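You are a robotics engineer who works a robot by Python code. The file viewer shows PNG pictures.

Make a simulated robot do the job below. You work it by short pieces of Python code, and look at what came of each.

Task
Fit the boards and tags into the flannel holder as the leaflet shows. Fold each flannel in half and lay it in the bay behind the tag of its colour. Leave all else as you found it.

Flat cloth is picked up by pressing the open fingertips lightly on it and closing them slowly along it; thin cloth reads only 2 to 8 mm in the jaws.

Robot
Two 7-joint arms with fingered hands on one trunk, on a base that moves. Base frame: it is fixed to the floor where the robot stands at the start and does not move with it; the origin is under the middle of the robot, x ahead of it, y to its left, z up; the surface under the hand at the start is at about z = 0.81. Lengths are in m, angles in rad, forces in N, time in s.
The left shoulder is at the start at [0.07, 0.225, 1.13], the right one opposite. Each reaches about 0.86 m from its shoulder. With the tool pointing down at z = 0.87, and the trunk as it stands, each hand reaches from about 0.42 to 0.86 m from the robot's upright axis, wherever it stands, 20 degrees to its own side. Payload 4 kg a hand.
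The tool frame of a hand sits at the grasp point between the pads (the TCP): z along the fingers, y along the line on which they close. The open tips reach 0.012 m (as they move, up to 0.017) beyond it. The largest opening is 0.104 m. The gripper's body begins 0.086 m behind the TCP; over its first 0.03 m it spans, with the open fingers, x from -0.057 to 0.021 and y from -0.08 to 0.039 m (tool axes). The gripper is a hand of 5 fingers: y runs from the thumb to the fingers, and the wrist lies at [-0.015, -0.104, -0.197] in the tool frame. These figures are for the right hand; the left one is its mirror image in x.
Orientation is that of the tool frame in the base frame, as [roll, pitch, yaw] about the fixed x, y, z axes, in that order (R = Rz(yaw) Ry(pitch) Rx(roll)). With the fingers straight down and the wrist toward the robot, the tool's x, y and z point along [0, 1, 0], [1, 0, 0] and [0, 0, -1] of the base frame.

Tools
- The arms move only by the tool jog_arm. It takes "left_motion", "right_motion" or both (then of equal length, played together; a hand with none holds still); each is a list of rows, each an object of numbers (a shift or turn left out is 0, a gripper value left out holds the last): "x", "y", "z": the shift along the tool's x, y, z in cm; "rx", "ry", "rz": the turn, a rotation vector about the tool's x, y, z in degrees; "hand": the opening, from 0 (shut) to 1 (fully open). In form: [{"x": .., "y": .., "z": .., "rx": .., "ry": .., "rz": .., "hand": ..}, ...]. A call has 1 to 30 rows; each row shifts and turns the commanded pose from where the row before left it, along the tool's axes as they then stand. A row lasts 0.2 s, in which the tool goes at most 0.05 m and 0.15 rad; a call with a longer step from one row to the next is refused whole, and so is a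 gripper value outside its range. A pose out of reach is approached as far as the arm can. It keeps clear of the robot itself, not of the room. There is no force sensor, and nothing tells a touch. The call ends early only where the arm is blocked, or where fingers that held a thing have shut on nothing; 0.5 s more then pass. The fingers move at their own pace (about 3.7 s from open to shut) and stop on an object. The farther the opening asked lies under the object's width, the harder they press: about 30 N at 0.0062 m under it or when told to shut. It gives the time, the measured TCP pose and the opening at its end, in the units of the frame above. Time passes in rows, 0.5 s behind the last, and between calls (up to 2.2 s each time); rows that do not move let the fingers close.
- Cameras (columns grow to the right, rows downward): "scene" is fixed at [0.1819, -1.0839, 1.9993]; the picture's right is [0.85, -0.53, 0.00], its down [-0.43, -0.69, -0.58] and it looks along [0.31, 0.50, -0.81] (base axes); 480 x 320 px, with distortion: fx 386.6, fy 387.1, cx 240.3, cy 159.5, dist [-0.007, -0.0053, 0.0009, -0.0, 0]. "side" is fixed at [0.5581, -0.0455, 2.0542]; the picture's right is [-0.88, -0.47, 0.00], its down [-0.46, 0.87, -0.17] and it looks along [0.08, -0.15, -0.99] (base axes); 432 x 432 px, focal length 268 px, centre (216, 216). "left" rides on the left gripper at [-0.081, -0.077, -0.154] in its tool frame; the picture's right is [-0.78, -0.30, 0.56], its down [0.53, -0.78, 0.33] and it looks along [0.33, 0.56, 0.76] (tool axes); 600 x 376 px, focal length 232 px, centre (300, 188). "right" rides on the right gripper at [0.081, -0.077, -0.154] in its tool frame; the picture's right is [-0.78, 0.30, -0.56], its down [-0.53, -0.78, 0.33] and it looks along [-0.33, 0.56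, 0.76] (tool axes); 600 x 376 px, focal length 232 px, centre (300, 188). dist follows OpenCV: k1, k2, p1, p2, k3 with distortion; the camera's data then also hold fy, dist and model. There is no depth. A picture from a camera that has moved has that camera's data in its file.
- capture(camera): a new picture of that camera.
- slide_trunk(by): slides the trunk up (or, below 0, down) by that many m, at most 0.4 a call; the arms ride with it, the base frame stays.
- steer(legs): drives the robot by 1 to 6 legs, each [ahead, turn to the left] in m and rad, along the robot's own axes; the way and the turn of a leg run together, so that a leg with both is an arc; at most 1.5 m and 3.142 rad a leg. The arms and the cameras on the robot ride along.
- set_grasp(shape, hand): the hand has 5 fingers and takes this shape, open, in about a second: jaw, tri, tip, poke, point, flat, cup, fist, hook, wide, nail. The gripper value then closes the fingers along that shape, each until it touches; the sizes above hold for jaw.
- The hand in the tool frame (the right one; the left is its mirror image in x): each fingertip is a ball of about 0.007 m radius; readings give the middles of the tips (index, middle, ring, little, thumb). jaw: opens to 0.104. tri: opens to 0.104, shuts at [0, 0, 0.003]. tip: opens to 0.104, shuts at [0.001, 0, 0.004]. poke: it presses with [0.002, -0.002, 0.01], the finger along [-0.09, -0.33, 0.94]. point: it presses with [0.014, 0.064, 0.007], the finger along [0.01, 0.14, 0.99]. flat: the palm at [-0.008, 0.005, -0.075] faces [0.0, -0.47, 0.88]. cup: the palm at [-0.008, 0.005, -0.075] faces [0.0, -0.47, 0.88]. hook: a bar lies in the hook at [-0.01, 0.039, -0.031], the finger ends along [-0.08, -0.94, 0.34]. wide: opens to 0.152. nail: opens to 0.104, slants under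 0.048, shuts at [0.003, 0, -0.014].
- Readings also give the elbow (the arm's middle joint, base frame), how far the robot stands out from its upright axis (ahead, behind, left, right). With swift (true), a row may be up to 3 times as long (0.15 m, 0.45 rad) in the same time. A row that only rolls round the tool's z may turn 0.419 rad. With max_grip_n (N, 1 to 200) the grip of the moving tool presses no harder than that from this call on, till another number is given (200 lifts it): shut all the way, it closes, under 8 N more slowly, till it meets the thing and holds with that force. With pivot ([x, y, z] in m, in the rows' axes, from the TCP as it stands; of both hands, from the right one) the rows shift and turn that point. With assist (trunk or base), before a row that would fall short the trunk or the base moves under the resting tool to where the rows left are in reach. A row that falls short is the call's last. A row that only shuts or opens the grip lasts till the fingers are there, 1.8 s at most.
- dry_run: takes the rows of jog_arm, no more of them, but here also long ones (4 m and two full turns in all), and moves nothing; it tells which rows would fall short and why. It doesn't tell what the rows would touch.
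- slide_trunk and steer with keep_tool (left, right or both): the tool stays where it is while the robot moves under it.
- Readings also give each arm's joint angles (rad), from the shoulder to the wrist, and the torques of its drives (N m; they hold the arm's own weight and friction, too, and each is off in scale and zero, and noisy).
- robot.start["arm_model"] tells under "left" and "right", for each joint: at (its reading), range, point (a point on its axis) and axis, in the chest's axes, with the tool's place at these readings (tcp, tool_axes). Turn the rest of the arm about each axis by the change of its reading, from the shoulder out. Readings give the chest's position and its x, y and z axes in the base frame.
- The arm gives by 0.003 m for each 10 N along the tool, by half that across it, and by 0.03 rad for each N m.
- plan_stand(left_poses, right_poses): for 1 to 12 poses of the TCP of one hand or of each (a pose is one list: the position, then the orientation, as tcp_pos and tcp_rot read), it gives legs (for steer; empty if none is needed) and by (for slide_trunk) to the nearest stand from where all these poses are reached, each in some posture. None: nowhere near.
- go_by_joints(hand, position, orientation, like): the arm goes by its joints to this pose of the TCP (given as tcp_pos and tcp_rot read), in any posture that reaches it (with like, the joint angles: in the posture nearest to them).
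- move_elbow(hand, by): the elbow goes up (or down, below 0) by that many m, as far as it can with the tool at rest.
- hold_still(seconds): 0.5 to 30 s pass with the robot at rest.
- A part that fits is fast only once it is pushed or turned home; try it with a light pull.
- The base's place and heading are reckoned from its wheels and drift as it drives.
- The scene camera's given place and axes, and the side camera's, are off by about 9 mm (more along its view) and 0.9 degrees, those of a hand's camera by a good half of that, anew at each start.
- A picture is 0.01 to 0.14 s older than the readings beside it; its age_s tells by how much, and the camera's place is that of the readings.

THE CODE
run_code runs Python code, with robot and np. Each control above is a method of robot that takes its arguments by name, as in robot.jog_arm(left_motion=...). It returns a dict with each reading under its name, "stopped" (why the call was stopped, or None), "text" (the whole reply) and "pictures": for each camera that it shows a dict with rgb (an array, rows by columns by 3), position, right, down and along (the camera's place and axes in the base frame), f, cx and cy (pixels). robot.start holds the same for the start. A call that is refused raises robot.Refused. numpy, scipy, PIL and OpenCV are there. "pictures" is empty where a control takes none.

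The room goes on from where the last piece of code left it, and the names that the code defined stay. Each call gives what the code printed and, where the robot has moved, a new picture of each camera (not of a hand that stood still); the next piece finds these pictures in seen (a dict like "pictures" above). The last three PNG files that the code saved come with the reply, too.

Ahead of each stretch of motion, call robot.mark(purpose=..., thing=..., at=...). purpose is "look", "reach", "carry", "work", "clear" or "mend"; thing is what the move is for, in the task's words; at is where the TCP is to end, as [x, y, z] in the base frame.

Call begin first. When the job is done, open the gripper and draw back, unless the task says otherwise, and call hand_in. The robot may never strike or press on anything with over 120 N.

Request:
begin()

```text
The code runs in /workdir/runs/start0.
t: 0.0
left_tcp_pos: [0.6122, 0.1444, 1.036]
left_tcp_rot: [-3.142, 0.0, 1.573]
left_opening: 0.1037
left_shape: jaw
left_fingertips: [[-0.0063, 0.0584, 0.0029], [0.0112, 0.0594, 0.0045], [0.0277, 0.06, 0.0], [0.0429, 0.0565, -0.0196], [-0.0002, -0.0589, 0.0025]]
left_joint angles: [1.358, 0.548, -0.944, 1.691, 0.876, -1.714, 0.86]
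left_joint torques: [16.88, 3.0, 3.5, 1.05, -0.5, 0.35, -0.13]
left_elbow: [0.356, 0.383, 1.08]
right_tcp_pos: [0.4855, -0.3697, 1.076]
right_tcp_rot: [-3.14, 0.0, 1.573]
right_opening: 0.1037
right_shape: jaw
right_fingertips: [[0.0062, 0.0579, 0.003], [-0.0109, 0.0585, 0.0033], [-0.0288, 0.0598, 0.0], [-0.0435, 0.0564, -0.0186], [0.0001, -0.0588, 0.0019]]
right_joint angles: [1.037, 1.216, -0.422, 2.007, -1.873, 1.7, -2.585]
right_joint torques: [10.51, 5.4, 5.8, -0.42, -0.47, -0.57, -0.04]
right_elbow: [0.185, -0.532, 1.083]
trunk travel left (down, up): [-0.625, 0.315]
robot x, y, heading: [-0.0038, -0.0008, 0.003]
stands out: [0.69, 0.27, 0.46, 0.61]
chest position: [0.0002, -0.0002, 1.1298]
chest axes: [[1.0, 0.0, -0.0002], [0.0, 1.0, 0.0001], [0.0002, -0.0001, 1.0]]
at 0 s; pictures: scene, right, left, side
```

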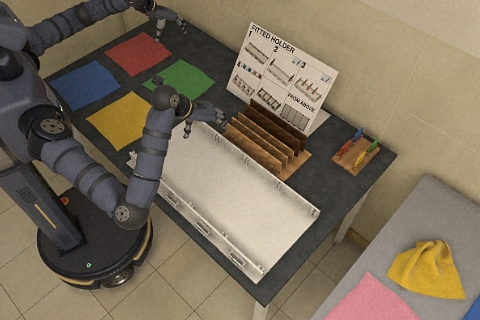

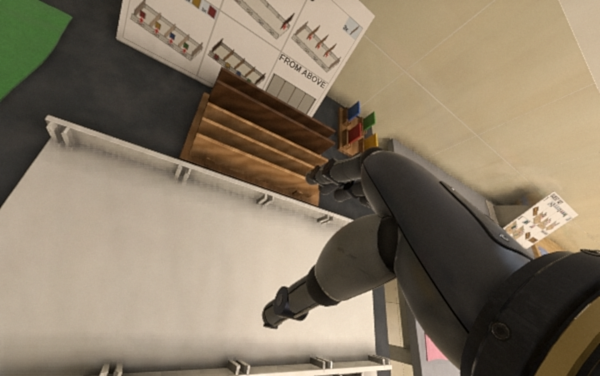

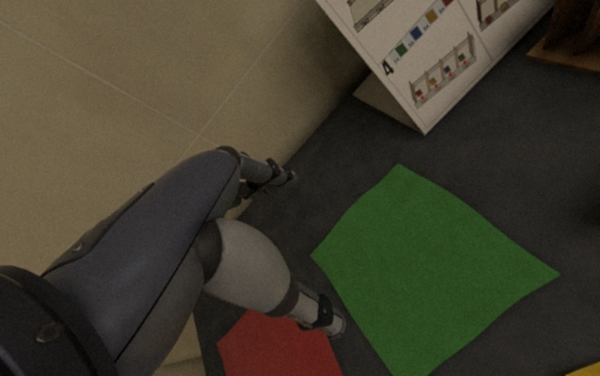

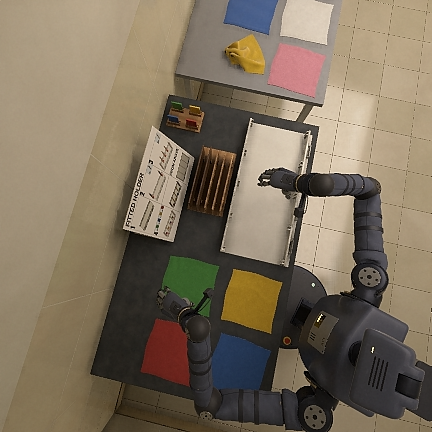

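```python
from PIL import Image
import cv2, os
print(os.getcwd())
S=robot.start
print(S.keys())
for k,p in S['pictures'].items():
    print(k,{a:(b if a!='rgb' else b.shape) for a,b in p.items()})
def up(p,box=None,s=3,name='a.png'):
    im=Image.fromarray(p['rgb'] if isinstance(p,dict) else p)
    if box: im=im.crop(box)
    im=im.resize((int(im.width*s),int(im.height*s)),Image.LANCZOS); im.save(name)
P=S['pictures']
up(P['scene'],(200,10,400,190),6,'a.png')
up(P['side'],(90,80,340,300),5,'b.png')
up(P['right'],(100,0,400,220),4,'c.png')
print(S['arm_model'])
```

```text
/workdir/runs/start0
dict_keys(['stopped', 'text', 't', 'left_tcp_pos', 'left_tcp_rot', 'left_opening', 'left_shape', 'left_fingertips', 'left_joint angles', 'left_joint torques', 'left_elbow', 'right_tcp_pos', 'right_tcp_rot', 'right_opening', 'right_shape', 'right_fingertips', 'right_joint angles', 'right_joint torques', 'right_elbow', 'trunk travel left (down, up)', 'robot x, y, heading', 'stands out', 'chest position', 'chest axes', 'pictures', 'arm_model'])
scene {'position': array([ 0.1819, -1.0839,  1.9993]), 'right': array([ 0.8508, -0.5255,  0.    ]), 'down': array([-0.4267, -0.6908, -0.5837]), 'along': array([ 0.3068,  0.4966, -0.8119]), 'f': 386.6, 'cx': 240.3, 'cy': 159.5, 'fy': 387.1, 'dist': array([-0.007 , -0.0053,  0.0009, -0.    ,  0.    ]), 'model': 'radial', 'age_s': 0.073, 'rgb': (320, 480, 3)}
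right {'position': array([ 0.4082, -0.2896,  1.2298]), 'right': array([ 0.2965, -0.7752,  0.5579]), 'down': array([-0.7773, -0.5352, -0.3307]), 'along': array([ 0.555 , -0.3356, -0.7612]), 'f': 232.3, 'cx': 300.0, 'cy': 188.0, 'age_s': 0.042, 'rgb': (376, 600, 3)}
left {'position': array([0.5351, 0.0628, 1.1909]), 'right': array([-0.2965, -0.7772, -0.5551]), 'down': array([-0.7769,  0.5343, -0.3332]), 'along': array([ 0.5555,  0.3324, -0.7621]), 'f': 232.3, 'cx': 300.0, 'cy': 188.0, 'age_s': 0.023, 'rgb': (376, 600, 3)}
side {'position': array([ 0.5581, -0.0455,  2.0542]), 'right': array([-0.8844, -0.4668,  0.    ]), 'down': array([-0.4603,  0.8721, -0.1658]), 'along': array([ 0.0774, -0.1467, -0.9862]), 'f': 268.1, 'cx': 216.0, 'cy': 216.0, 'age_s': 0.094, 'rgb': (432, 432, 3)}
{'left': {'at': [1.35822, 0.54838, -0.94387, 1.6921, 0.87685, -1.71339, 0.8601], 'range': [[-1.15192, 2.96706], [-0.40143, 2.56563], [-2.56563, 2.56563], [0.03491, 2.51327], [-2.86234, 2.86234], [-2.00713, 2.00713], [-3.00197, 3.00197]], 'point': [[0.0698, 0.1551, 0.0001], [0.0698, 0.2251, 0.0001], [0.1524, 0.2767, -0.0178], [0.3558, 0.3833, -0.0496], [0.4165, 0.3177, -0.0022], [0.5075, 0.1598, 0.1038], [0.5405, 0.1598, 0.0599]], 'axis': [[0.0, -1.0, 0.0001], [0.2109, 0.0001, 0.9775], [-0.8342, -0.5212, 0.18], [0.1282, -0.5007, -0.8561], [-0.4315, 0.7491, -0.5027], [-0.6045, -0.6537, -0.4552], [-0.6015, -0.0001, 0.7989]], 'slides': [False, False, False, False, False, False, False], 'tcp': [0.6118, 0.1447, -0.0935], 'tool_axes': [[-0.0016, 1.0, -0.001], [1.0, 0.0016, -0.0004], [-0.0004, -0.001, -1.0]]}, 'right': {'at': [1.03603, 1.2158, -0.42237, 2.00695, -1.87187, 1.69995, -2.58483], 'range': [[-1.15192, 2.96706], [-0.40143, 2.56563], [-2.56563, 2.56563], [0.03491, 2.51327], [-2.86234, 2.86234],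 [-2.00713, 2.00713], [-3.00197, 3.00197]], 'point': [[0.0698, -0.1549, 0.0001], [0.0698, -0.2249, 0.0001], [0.0994, -0.3177, -0.0174], [0.1844, -0.5315, -0.0465], [0.2555, -0.4952, 0.0156], [0.3809, -0.3844, 0.1439], [0.414, -0.3844, 0.0999]], 'axis': [[0.0, -1.0, 0.0001], [-0.5096, -0.0001, -0.8604], [0.299, -0.9377, -0.177], [-0.527, -0.3169, 0.7886], [0.5947, 0.5254, 0.6085], [-0.4235, 0.8481, -0.3183], [0.6011, 0.0003, -0.7992]], 'slides': [False, False, False, False, False, False, False], 'tcp': [0.4851, -0.3694, -0.0535], 'tool_axes': [[-0.0014, 1.0, -0.0008], [1.0, 0.0014, -0.0009], [-0.0009, -0.0008, -1.0]]}}
at 0 s; pictures: a.png, b.png, c.png
```

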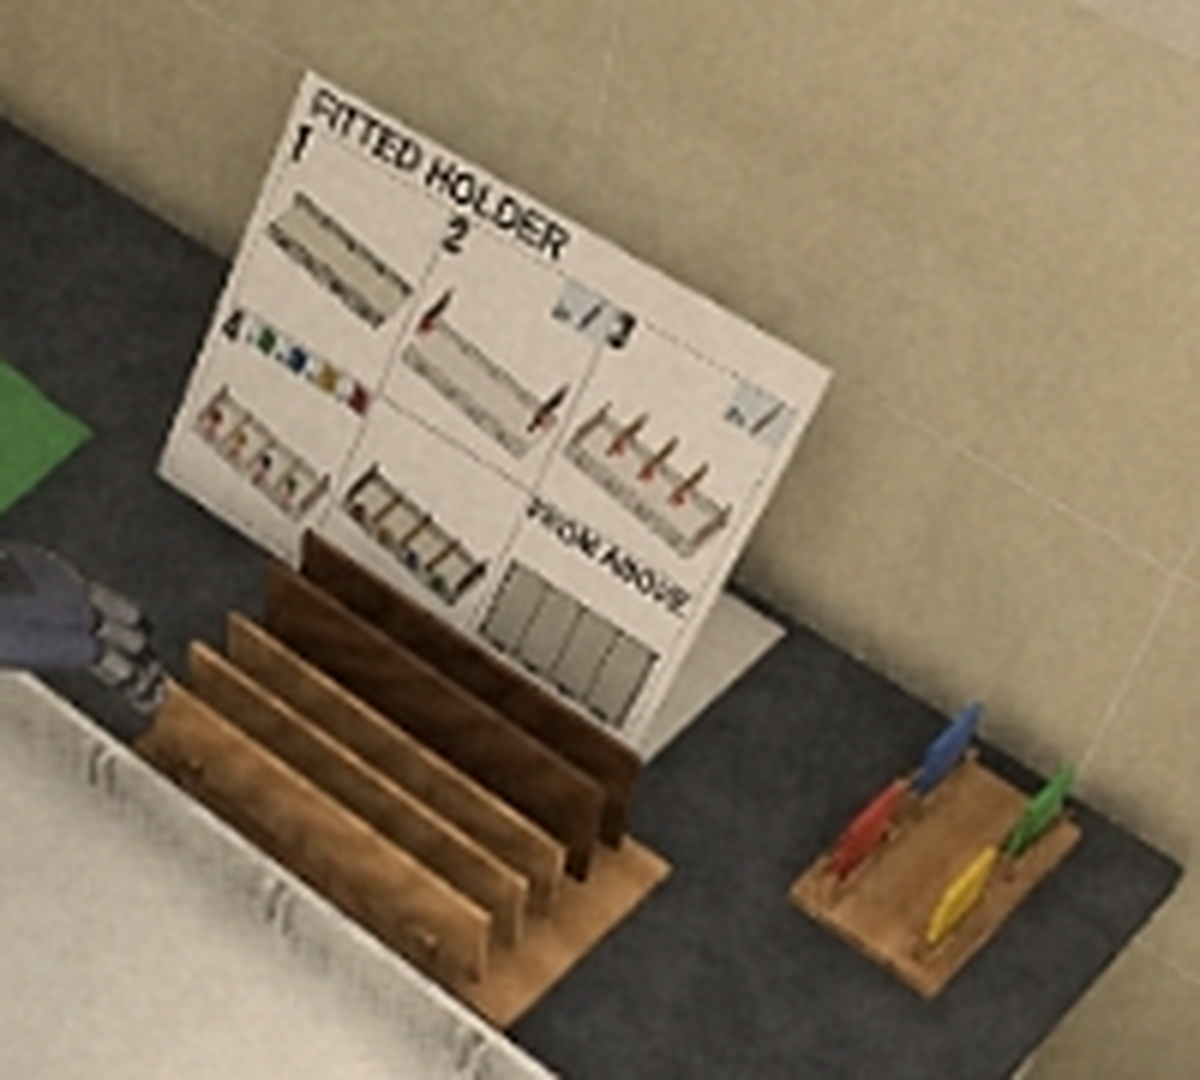

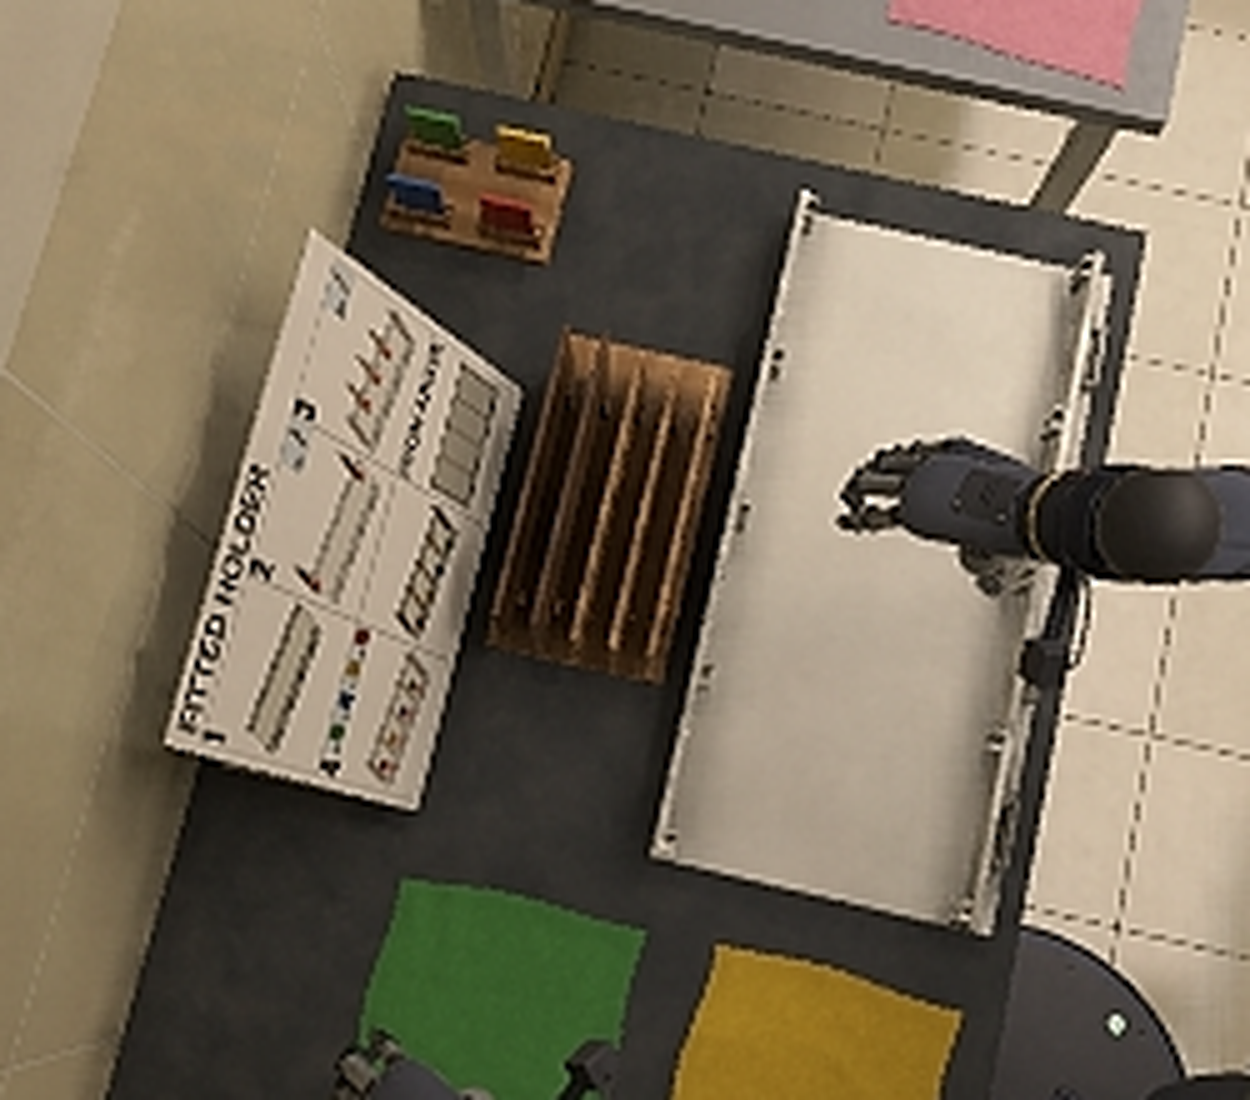

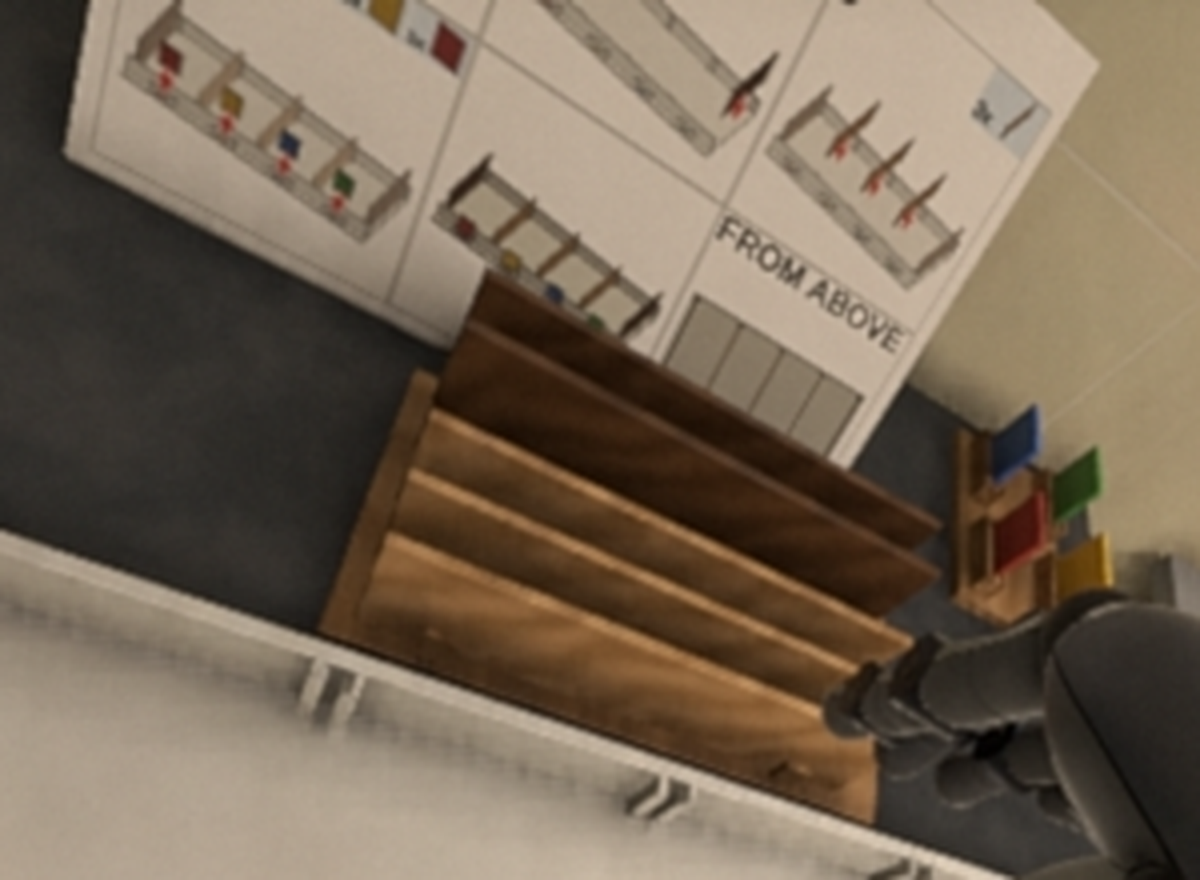

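```python
def ray(p,uv):
    uv=np.array(uv,float).reshape(-1,2)
    fy=p.get('fy',p['f'])
    if 'dist' in p:
        K=np.array([[p['f'],0,p['cx']],[0,fy,p['cy']],[0,0,1]])
        n=cv2.undistortPoints(uv.reshape(-1,1,2),K,np.array(p['dist'],float)).reshape(-1,2)
    else:
        n=np.c_[(uv[:,0]-p['cx'])/p['f'],(uv[:,1]-p['cy'])/fy]
    d=n[:,:1]*p['right']+n[:,1:]*p['down']+p['along']
    return d/np.linalg.norm(d,axis=1,keepdims=True)
def hit(p,uv,z):
    d=ray(p,uv); t=(z-p['position'][2])/d[:,2]
    return p['position']+d*t[:,None]
def proj(p,X):
    X=np.array(X,float); sh=X.shape[:-1]; X=X.reshape(-1,3)-p['position']
    z=X@p['along']; x=X@p['right']/z; y=X@p['down']/z
    if 'dist' in p:
        k1,k2,p1,p2,k3=p['dist']; r2=x*x+y*y; g=1+k1*r2+k2*r2**2+k3*r2**3
        x,y=x*g+2*p1*x*y+p2*(r2+2*x*x), y*g+p1*(r2+2*y*y)+2*p2*x*y
    o=np.stack([p['cx']+p['f']*x,p['cy']+p.get('fy',p['f'])*y],-1)
    o[z<0.01]=-1e4
    return o.reshape(sh+(2,))
def tri(obs):
    A=np.zeros((3,3));b=np.zeros(3)
    for p,uv in obs:
        d=ray(p,uv)[0];M=np.eye(3)-np.outer(d,d);A+=M;b+=M@p['position']
    X=np.linalg.solve(A,b)
    return X,[np.round(proj(p,X)-uv,1) for p,uv in obs]
def ortho(p,z,xr,yr,res=0.001,grid=0.1):
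    xs=np.arange(xr[1],xr[0],-res); ys=np.arange(yr[1],yr[0],-res)
    G=np.stack(list(np.meshgrid(xs,ys,indexing='ij'))+[np.full((len(xs),len(ys)),z)],-1)
    uv=proj(p,G).astype(np.float32)
    im=cv2.remap(p['rgb'],uv[...,0],uv[...,1],cv2.INTER_CUBIC)
    if grid:
        for x in np.arange(np.ceil(xr[0]/grid)*grid,xr[1],grid):
            r=int(round((xr[1]-x)/res)); im[min(r,im.shape[0]-1),::4]=(0,255,255); cv2.putText(im,'%.2f'%x,(2,r-2),0,0.4,(0,255,255),1)
        for y in np.arange(np.ceil(yr[0]/grid)*grid,yr[1],grid):
            c=int(round((yr[1]-y)/res)); im[::4,min(c,im.shape[1]-1)]=(0,255,255); cv2.putText(im,'%.2f'%y,(c+2,12),0,0.4,(0,255,255),1)
    return im
Image.fromarray(ortho(P['side'],0.81,(0.1,1.2),(-1.0,0.7),0.00125)).save('a.png')
Image.fromarray(ortho(P['scene'],0.81,(0.1,1.2),(-1.0,0.7),0.00125)).save('b.png')
# leaflet
def warp(p,q,W=900,H=640):
    M=cv2.getPerspectiveTransform(np.float32(q),np.float32([[0,0],[W,0],[W,H],[0,H]]))
    return cv2.warpPerspective(p['rgb'],M,(W,H),flags=cv2.INTER_CUBIC)
a=warp(P['scene'],[(251,21.5),(338,72),(303.5,139),(226,88.5)])
b=warp(P['side'],[(122.7,228.7),(152,125.5),(194.5,157.5),(173,241.5)])
Image.fromarray(np.vstack([a,b])).save('c.png')
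```

```text
at 0 s; pictures: a.png, b.png, c.png
```

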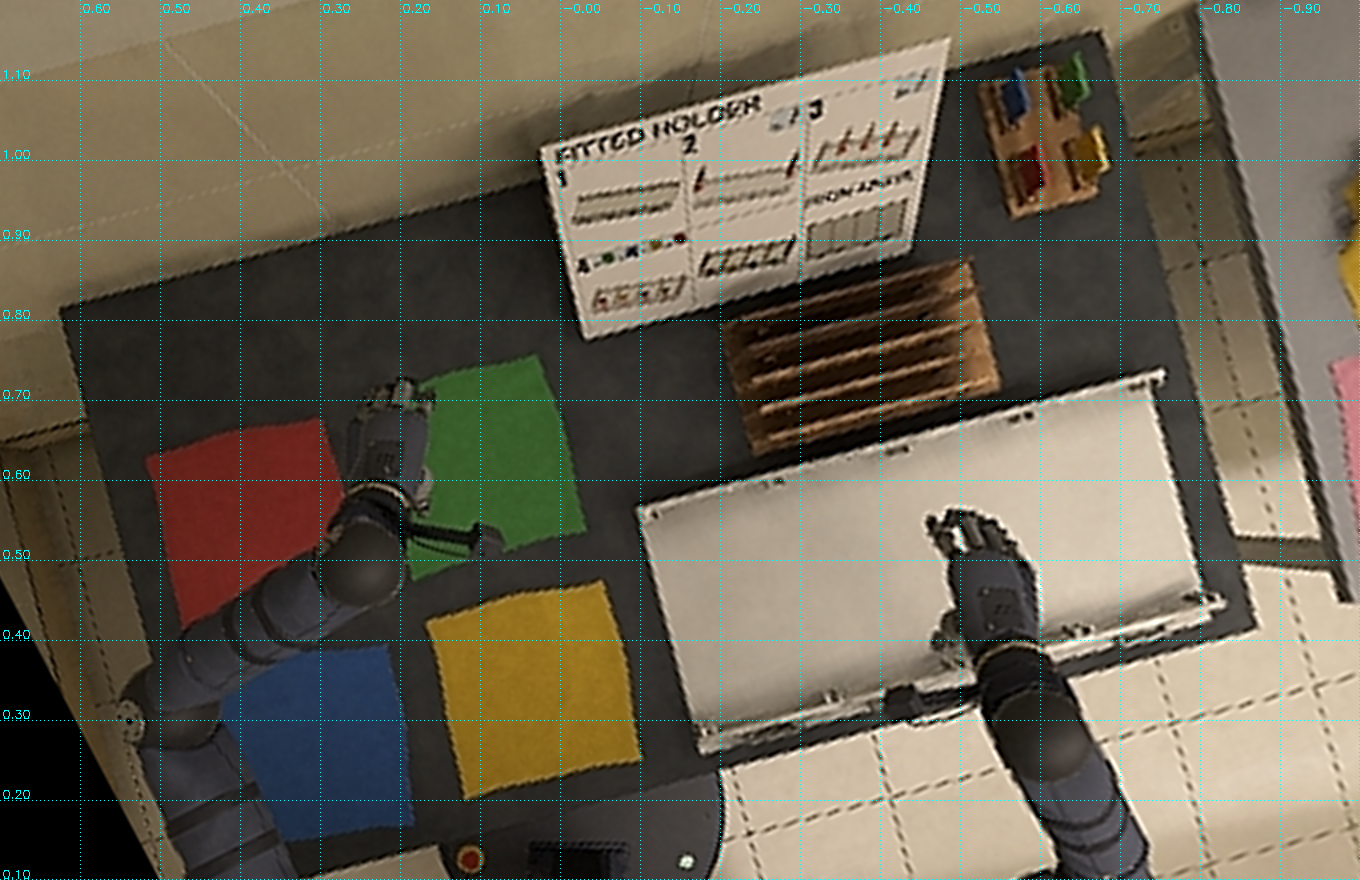

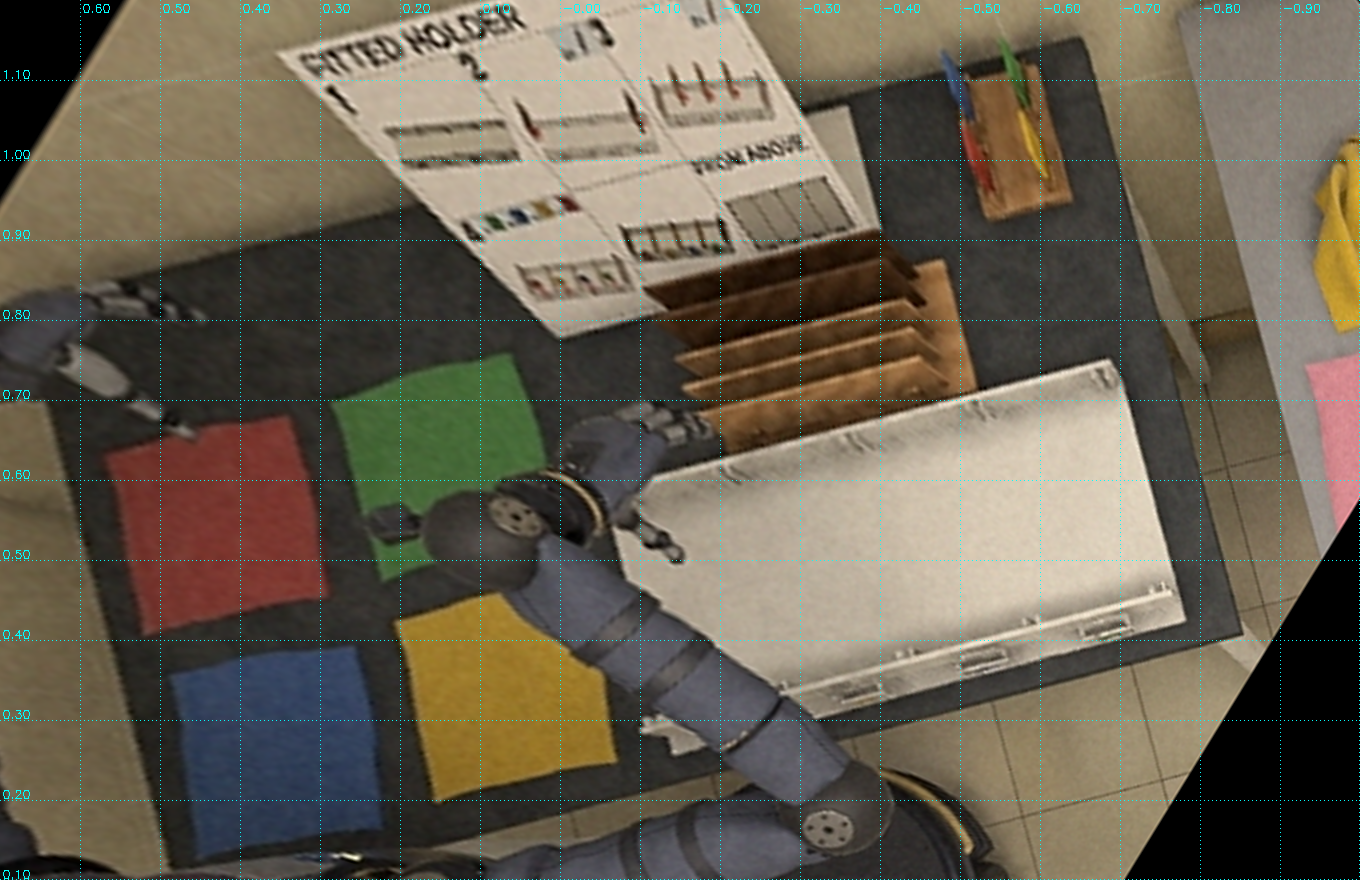

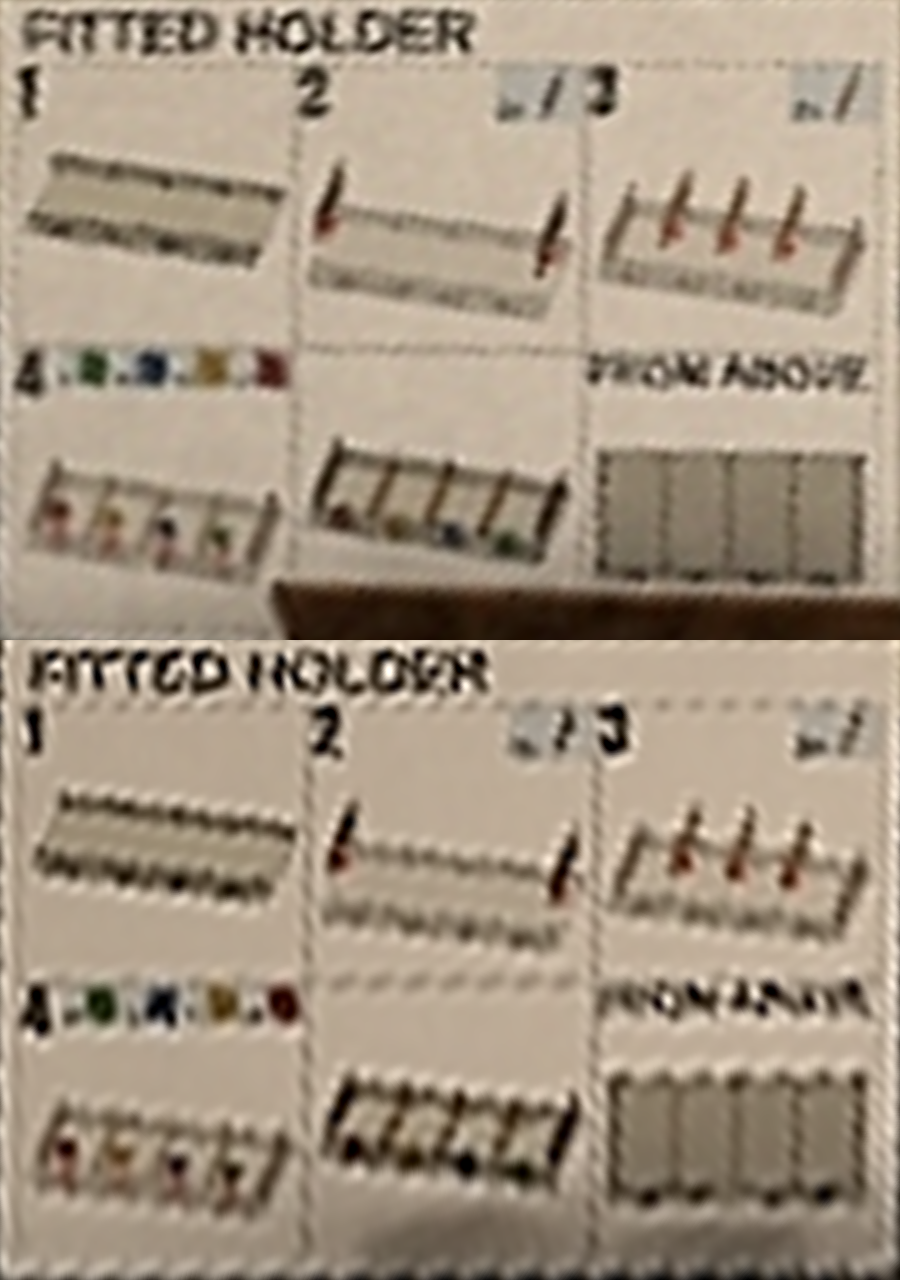

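```python
def cap(c,n=1):
    ps=[robot.capture(camera=c)['pictures'][c] for i in range(n)]
    p=dict(ps[-1]); 
    if n>1:
        st=np.stack([q['rgb'].astype(float) for q in ps]); p['sd']=st.std(0).mean()
        p['rgb']=np.clip(st.mean(0)+0.5,0,255).astype(np.uint8)
    return p
import time
t0=time.time()
A0={c:cap(c,6) for c in ['scene','side','right','left']}
print(time.time()-t0,{c:A0[c]['sd'] for c in A0})
up(A0['scene'],(120,140,330,300),6,'a.png')
up(A0['right'],(0,90,420,376),3.2,'b.png')
up(A0['side'],(210,105,330,280),7,'c.png')
r=robot.capture(camera='scene'); print(r['text'])
```

```text
4.494899034500122 {'scene': np.float64(2.003246511072508), 'side': np.float64(0.799988409408251), 'right': np.float64(6.004299815129138), 'left': np.float64(3.1638686718794635)}
taken
at 0 s; pictures: a.png, b.png, c.png
```

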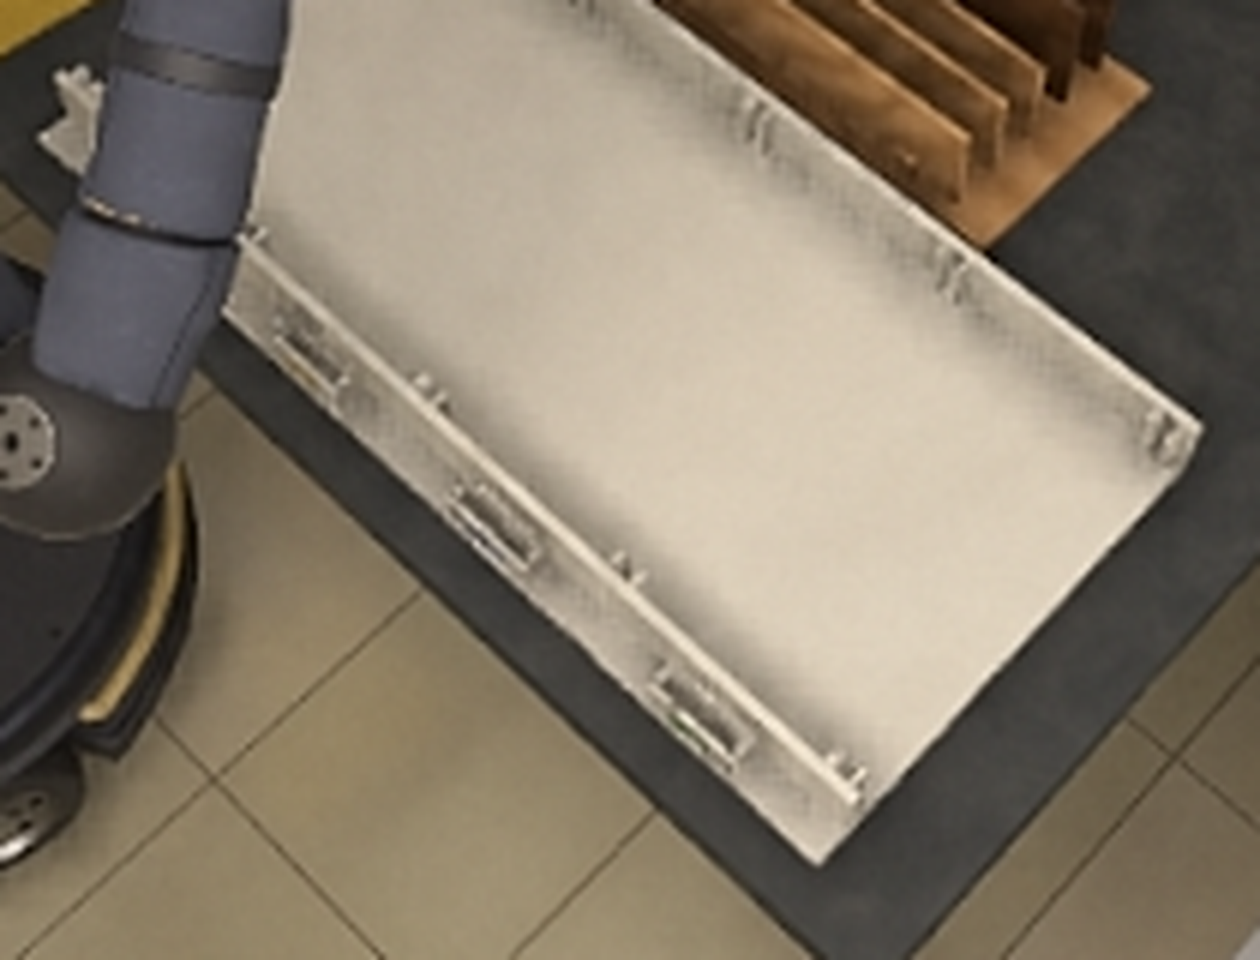

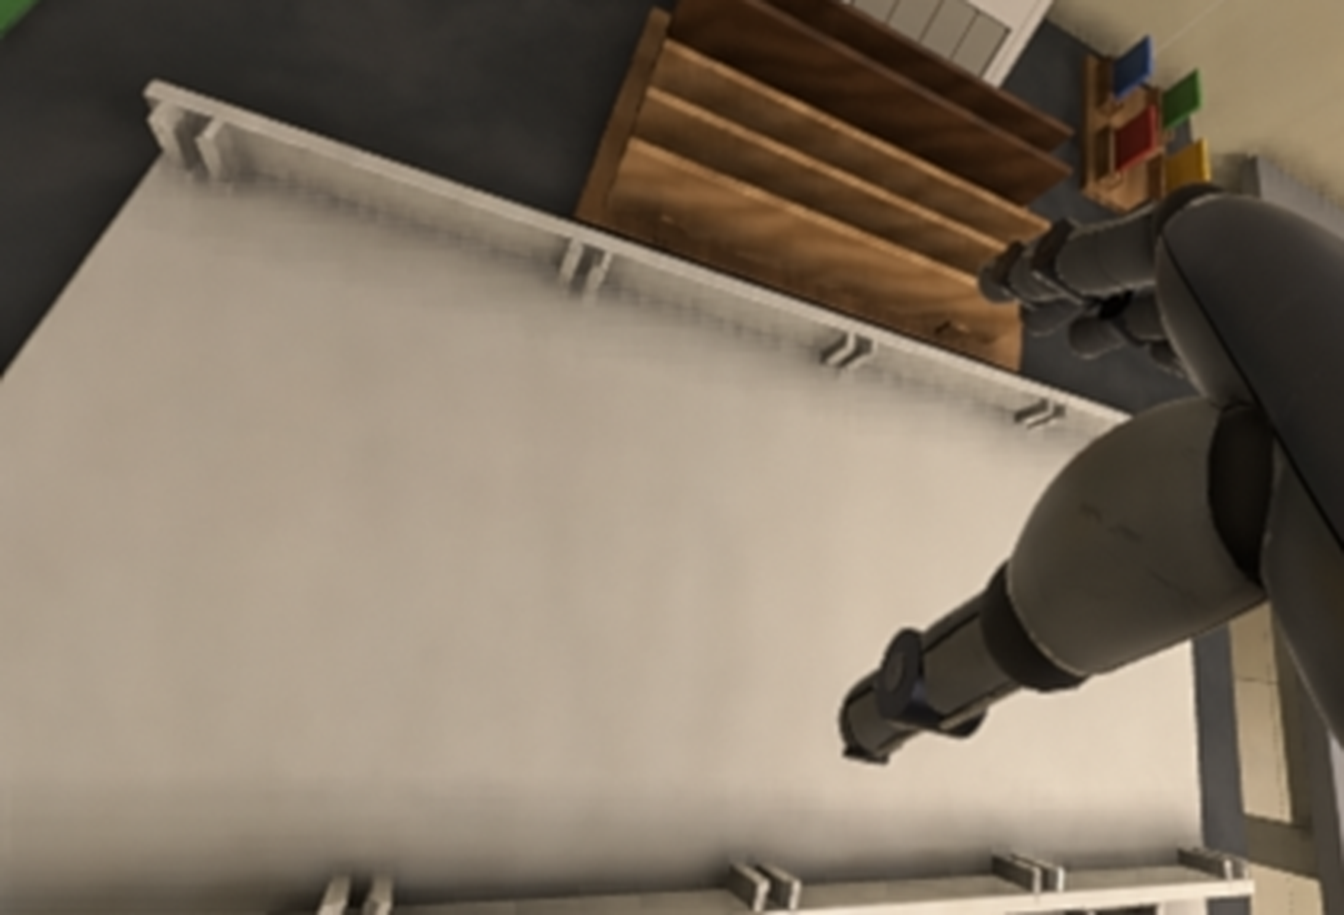

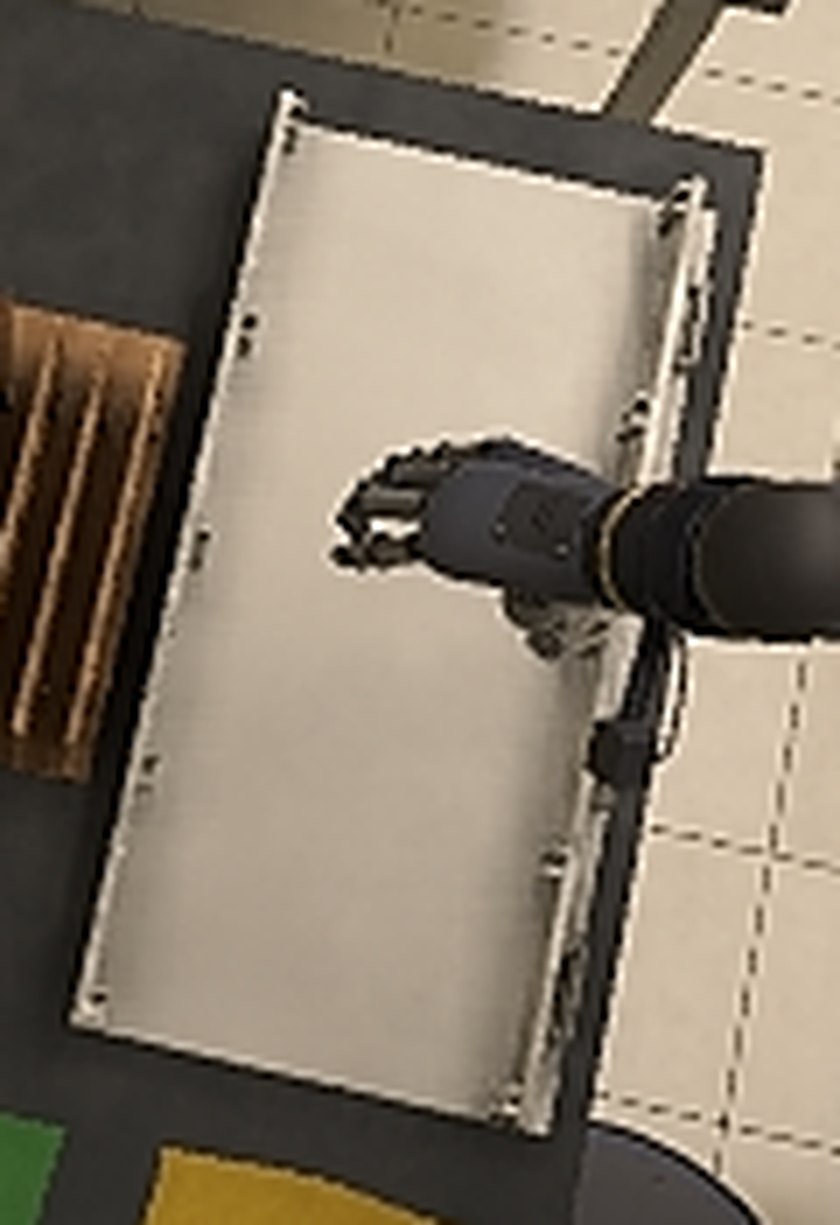

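```python
def crop(p,box,s,name=None,pts=None,segs=None,gain=1.0,gamma=1.0,tick=10):
    x0,y0,x1,y1=box
    W,H=int((x1-x0)*s),int((y1-y0)*s)
    # output px (i,j) <-> source coordinate x0+i/s (index convention)
    M=np.float32([[1/s,0,x0],[0,1/s,y0]])
    src=p['rgb'].astype(np.float32)
    im=cv2.warpAffine(src,M,(W,H),flags=cv2.INTER_CUBIC|cv2.WARP_INVERSE_MAP)
    im=np.clip(255*(np.clip(im*gain,0,255)/255)**gamma,0,255).astype(np.uint8).copy()
    if tick:
        for x in range(int(np.ceil(x0/tick)*tick),int(x1),tick):
            c=int((x-x0)*s); cv2.line(im,(c,0),(c,6),(0,255,255),1); cv2.putText(im,str(x),(c+2,16),0,0.35,(0,255,255),1)
        for y in range(int(np.ceil(y0/tick)*tick),int(y1),tick):
            c=int((y-y0)*s); cv2.line(im,(0,c),(6,c),(0,255,255),1); cv2.putText(im,str(y),(8,c+4),0,0.35,(0,255,255),1)
    f=lambda q:(int(round((q[0]-x0)*s*16)),int(round((q[1]-y0)*s*16)))
    if segs is not None:
        for sg in segs:
            q=proj(p,np.array(sg[:2]))
            if np.abs(q).max()<3000: cv2.line(im,f(q[0]),f(q[1]),sg[2] if len(sg)>2 else (255,0,0),1,cv2.LINE_AA,4)
    if pts is not None:
        for q in proj(p,np.array(pts)):
            if np.abs(q).max()<3000: cv2.circle(im,f(q),3*16,(0,255,0),1,cv2.LINE_AA,4)
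    if name: Image.fromarray(im).save(name)
    return im
crop(A0['scene'],(0,0,200,320),4,'a.png',gamma=0.7,tick=20)
crop(A0['scene'],(215,90,395,190),7,'b.png',gamma=0.8)
crop(A0['right'],(170,55,390,215),6,'c.png',gamma=0.7)
```

```text
at 0 s; pictures: a.png, b.png, c.png
```

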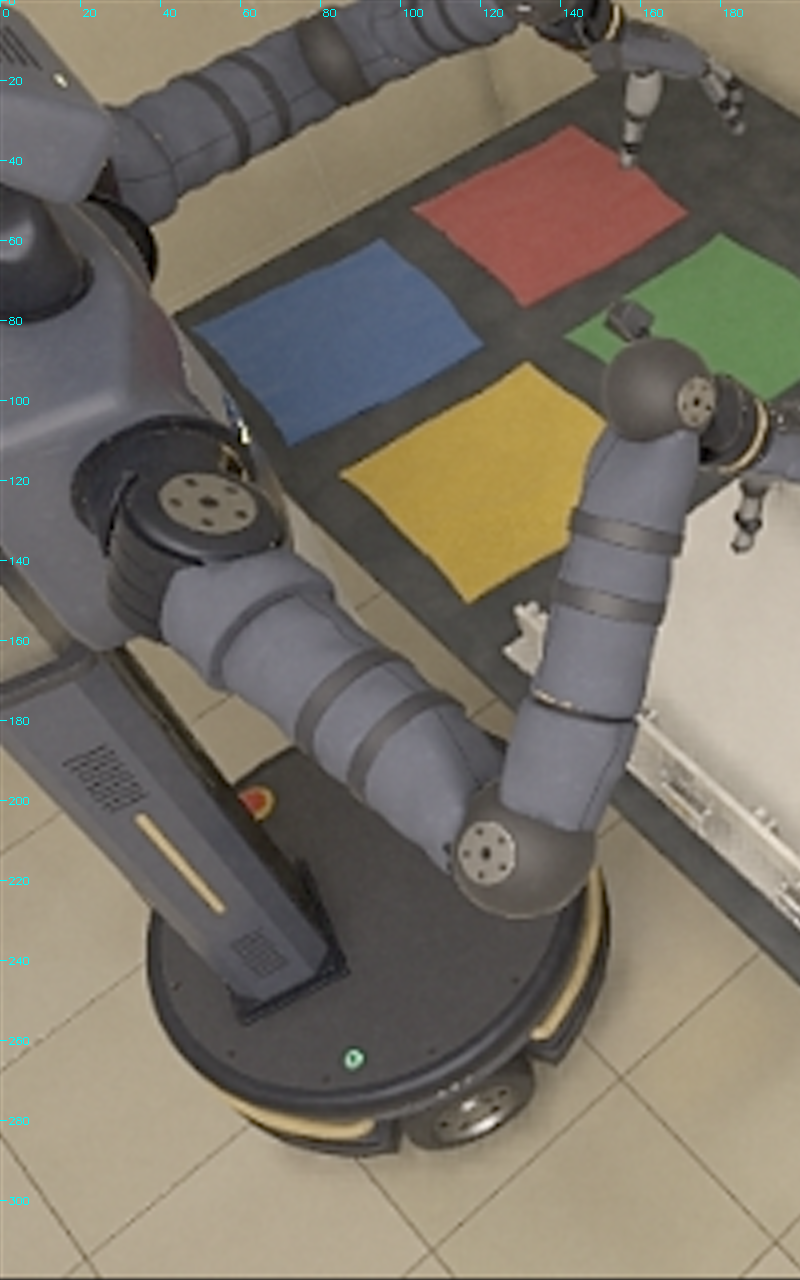

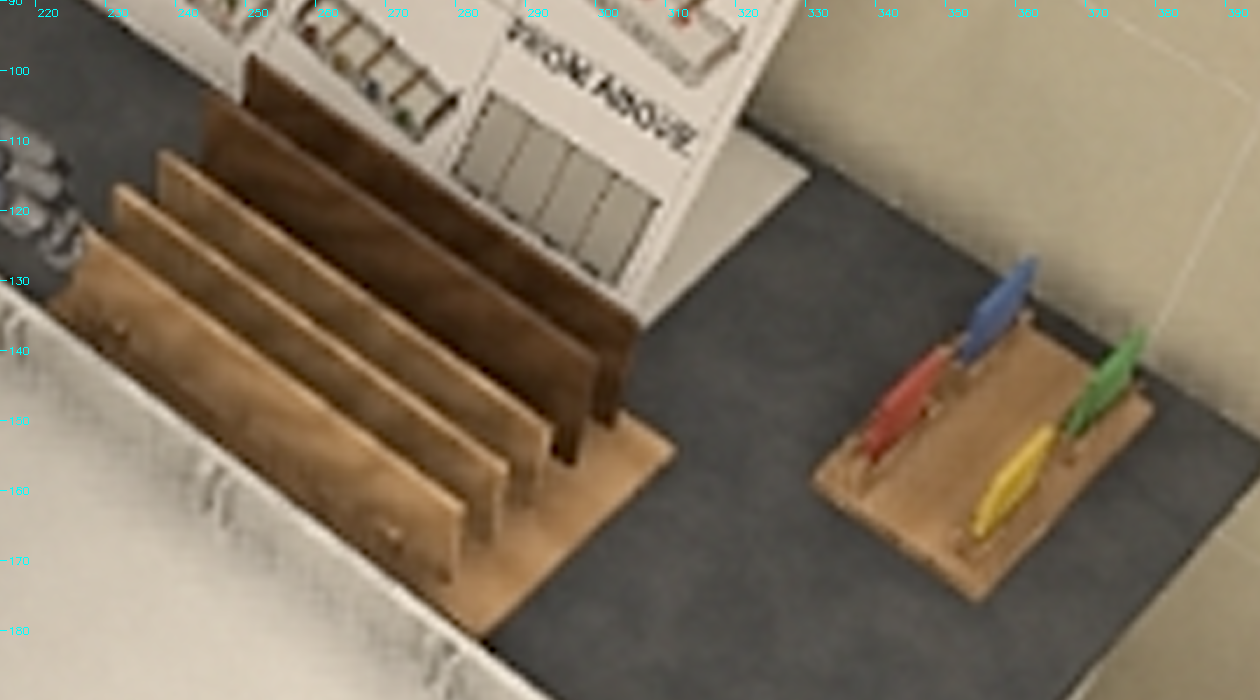

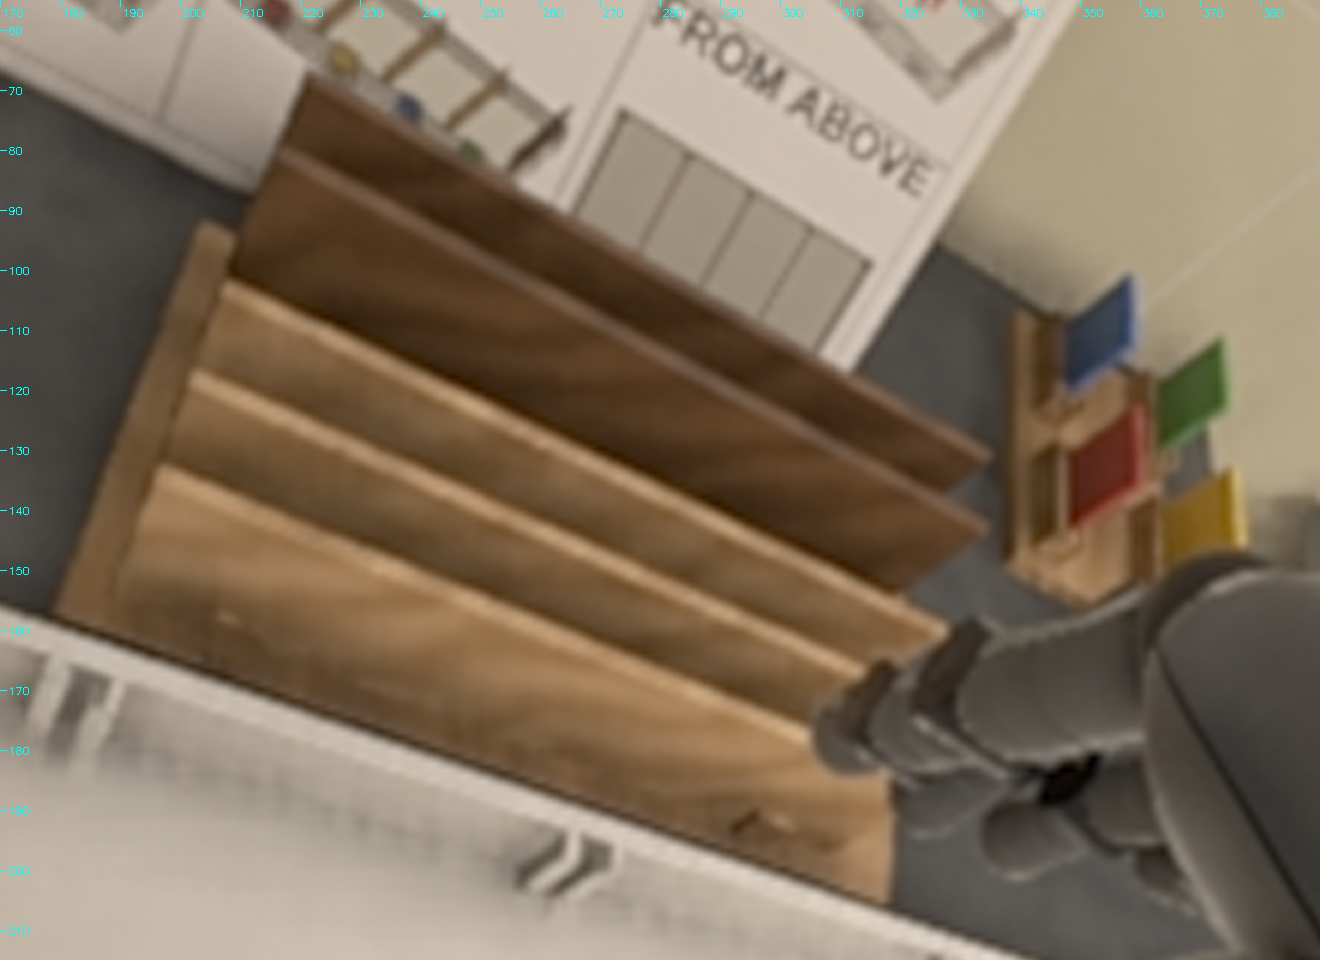

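```python
crop(A0['side'],(115,85,325,275),6,'a.png',gamma=0.7)
crop(A0['side'],(85,240,300,410),6,'b.png',gamma=0.7)
crop(A0['left'],(200,0,600,376),3,'c.png',gamma=0.6,tick=20)
```

```text
at 0 s; pictures: a.png, b.png, c.png
```

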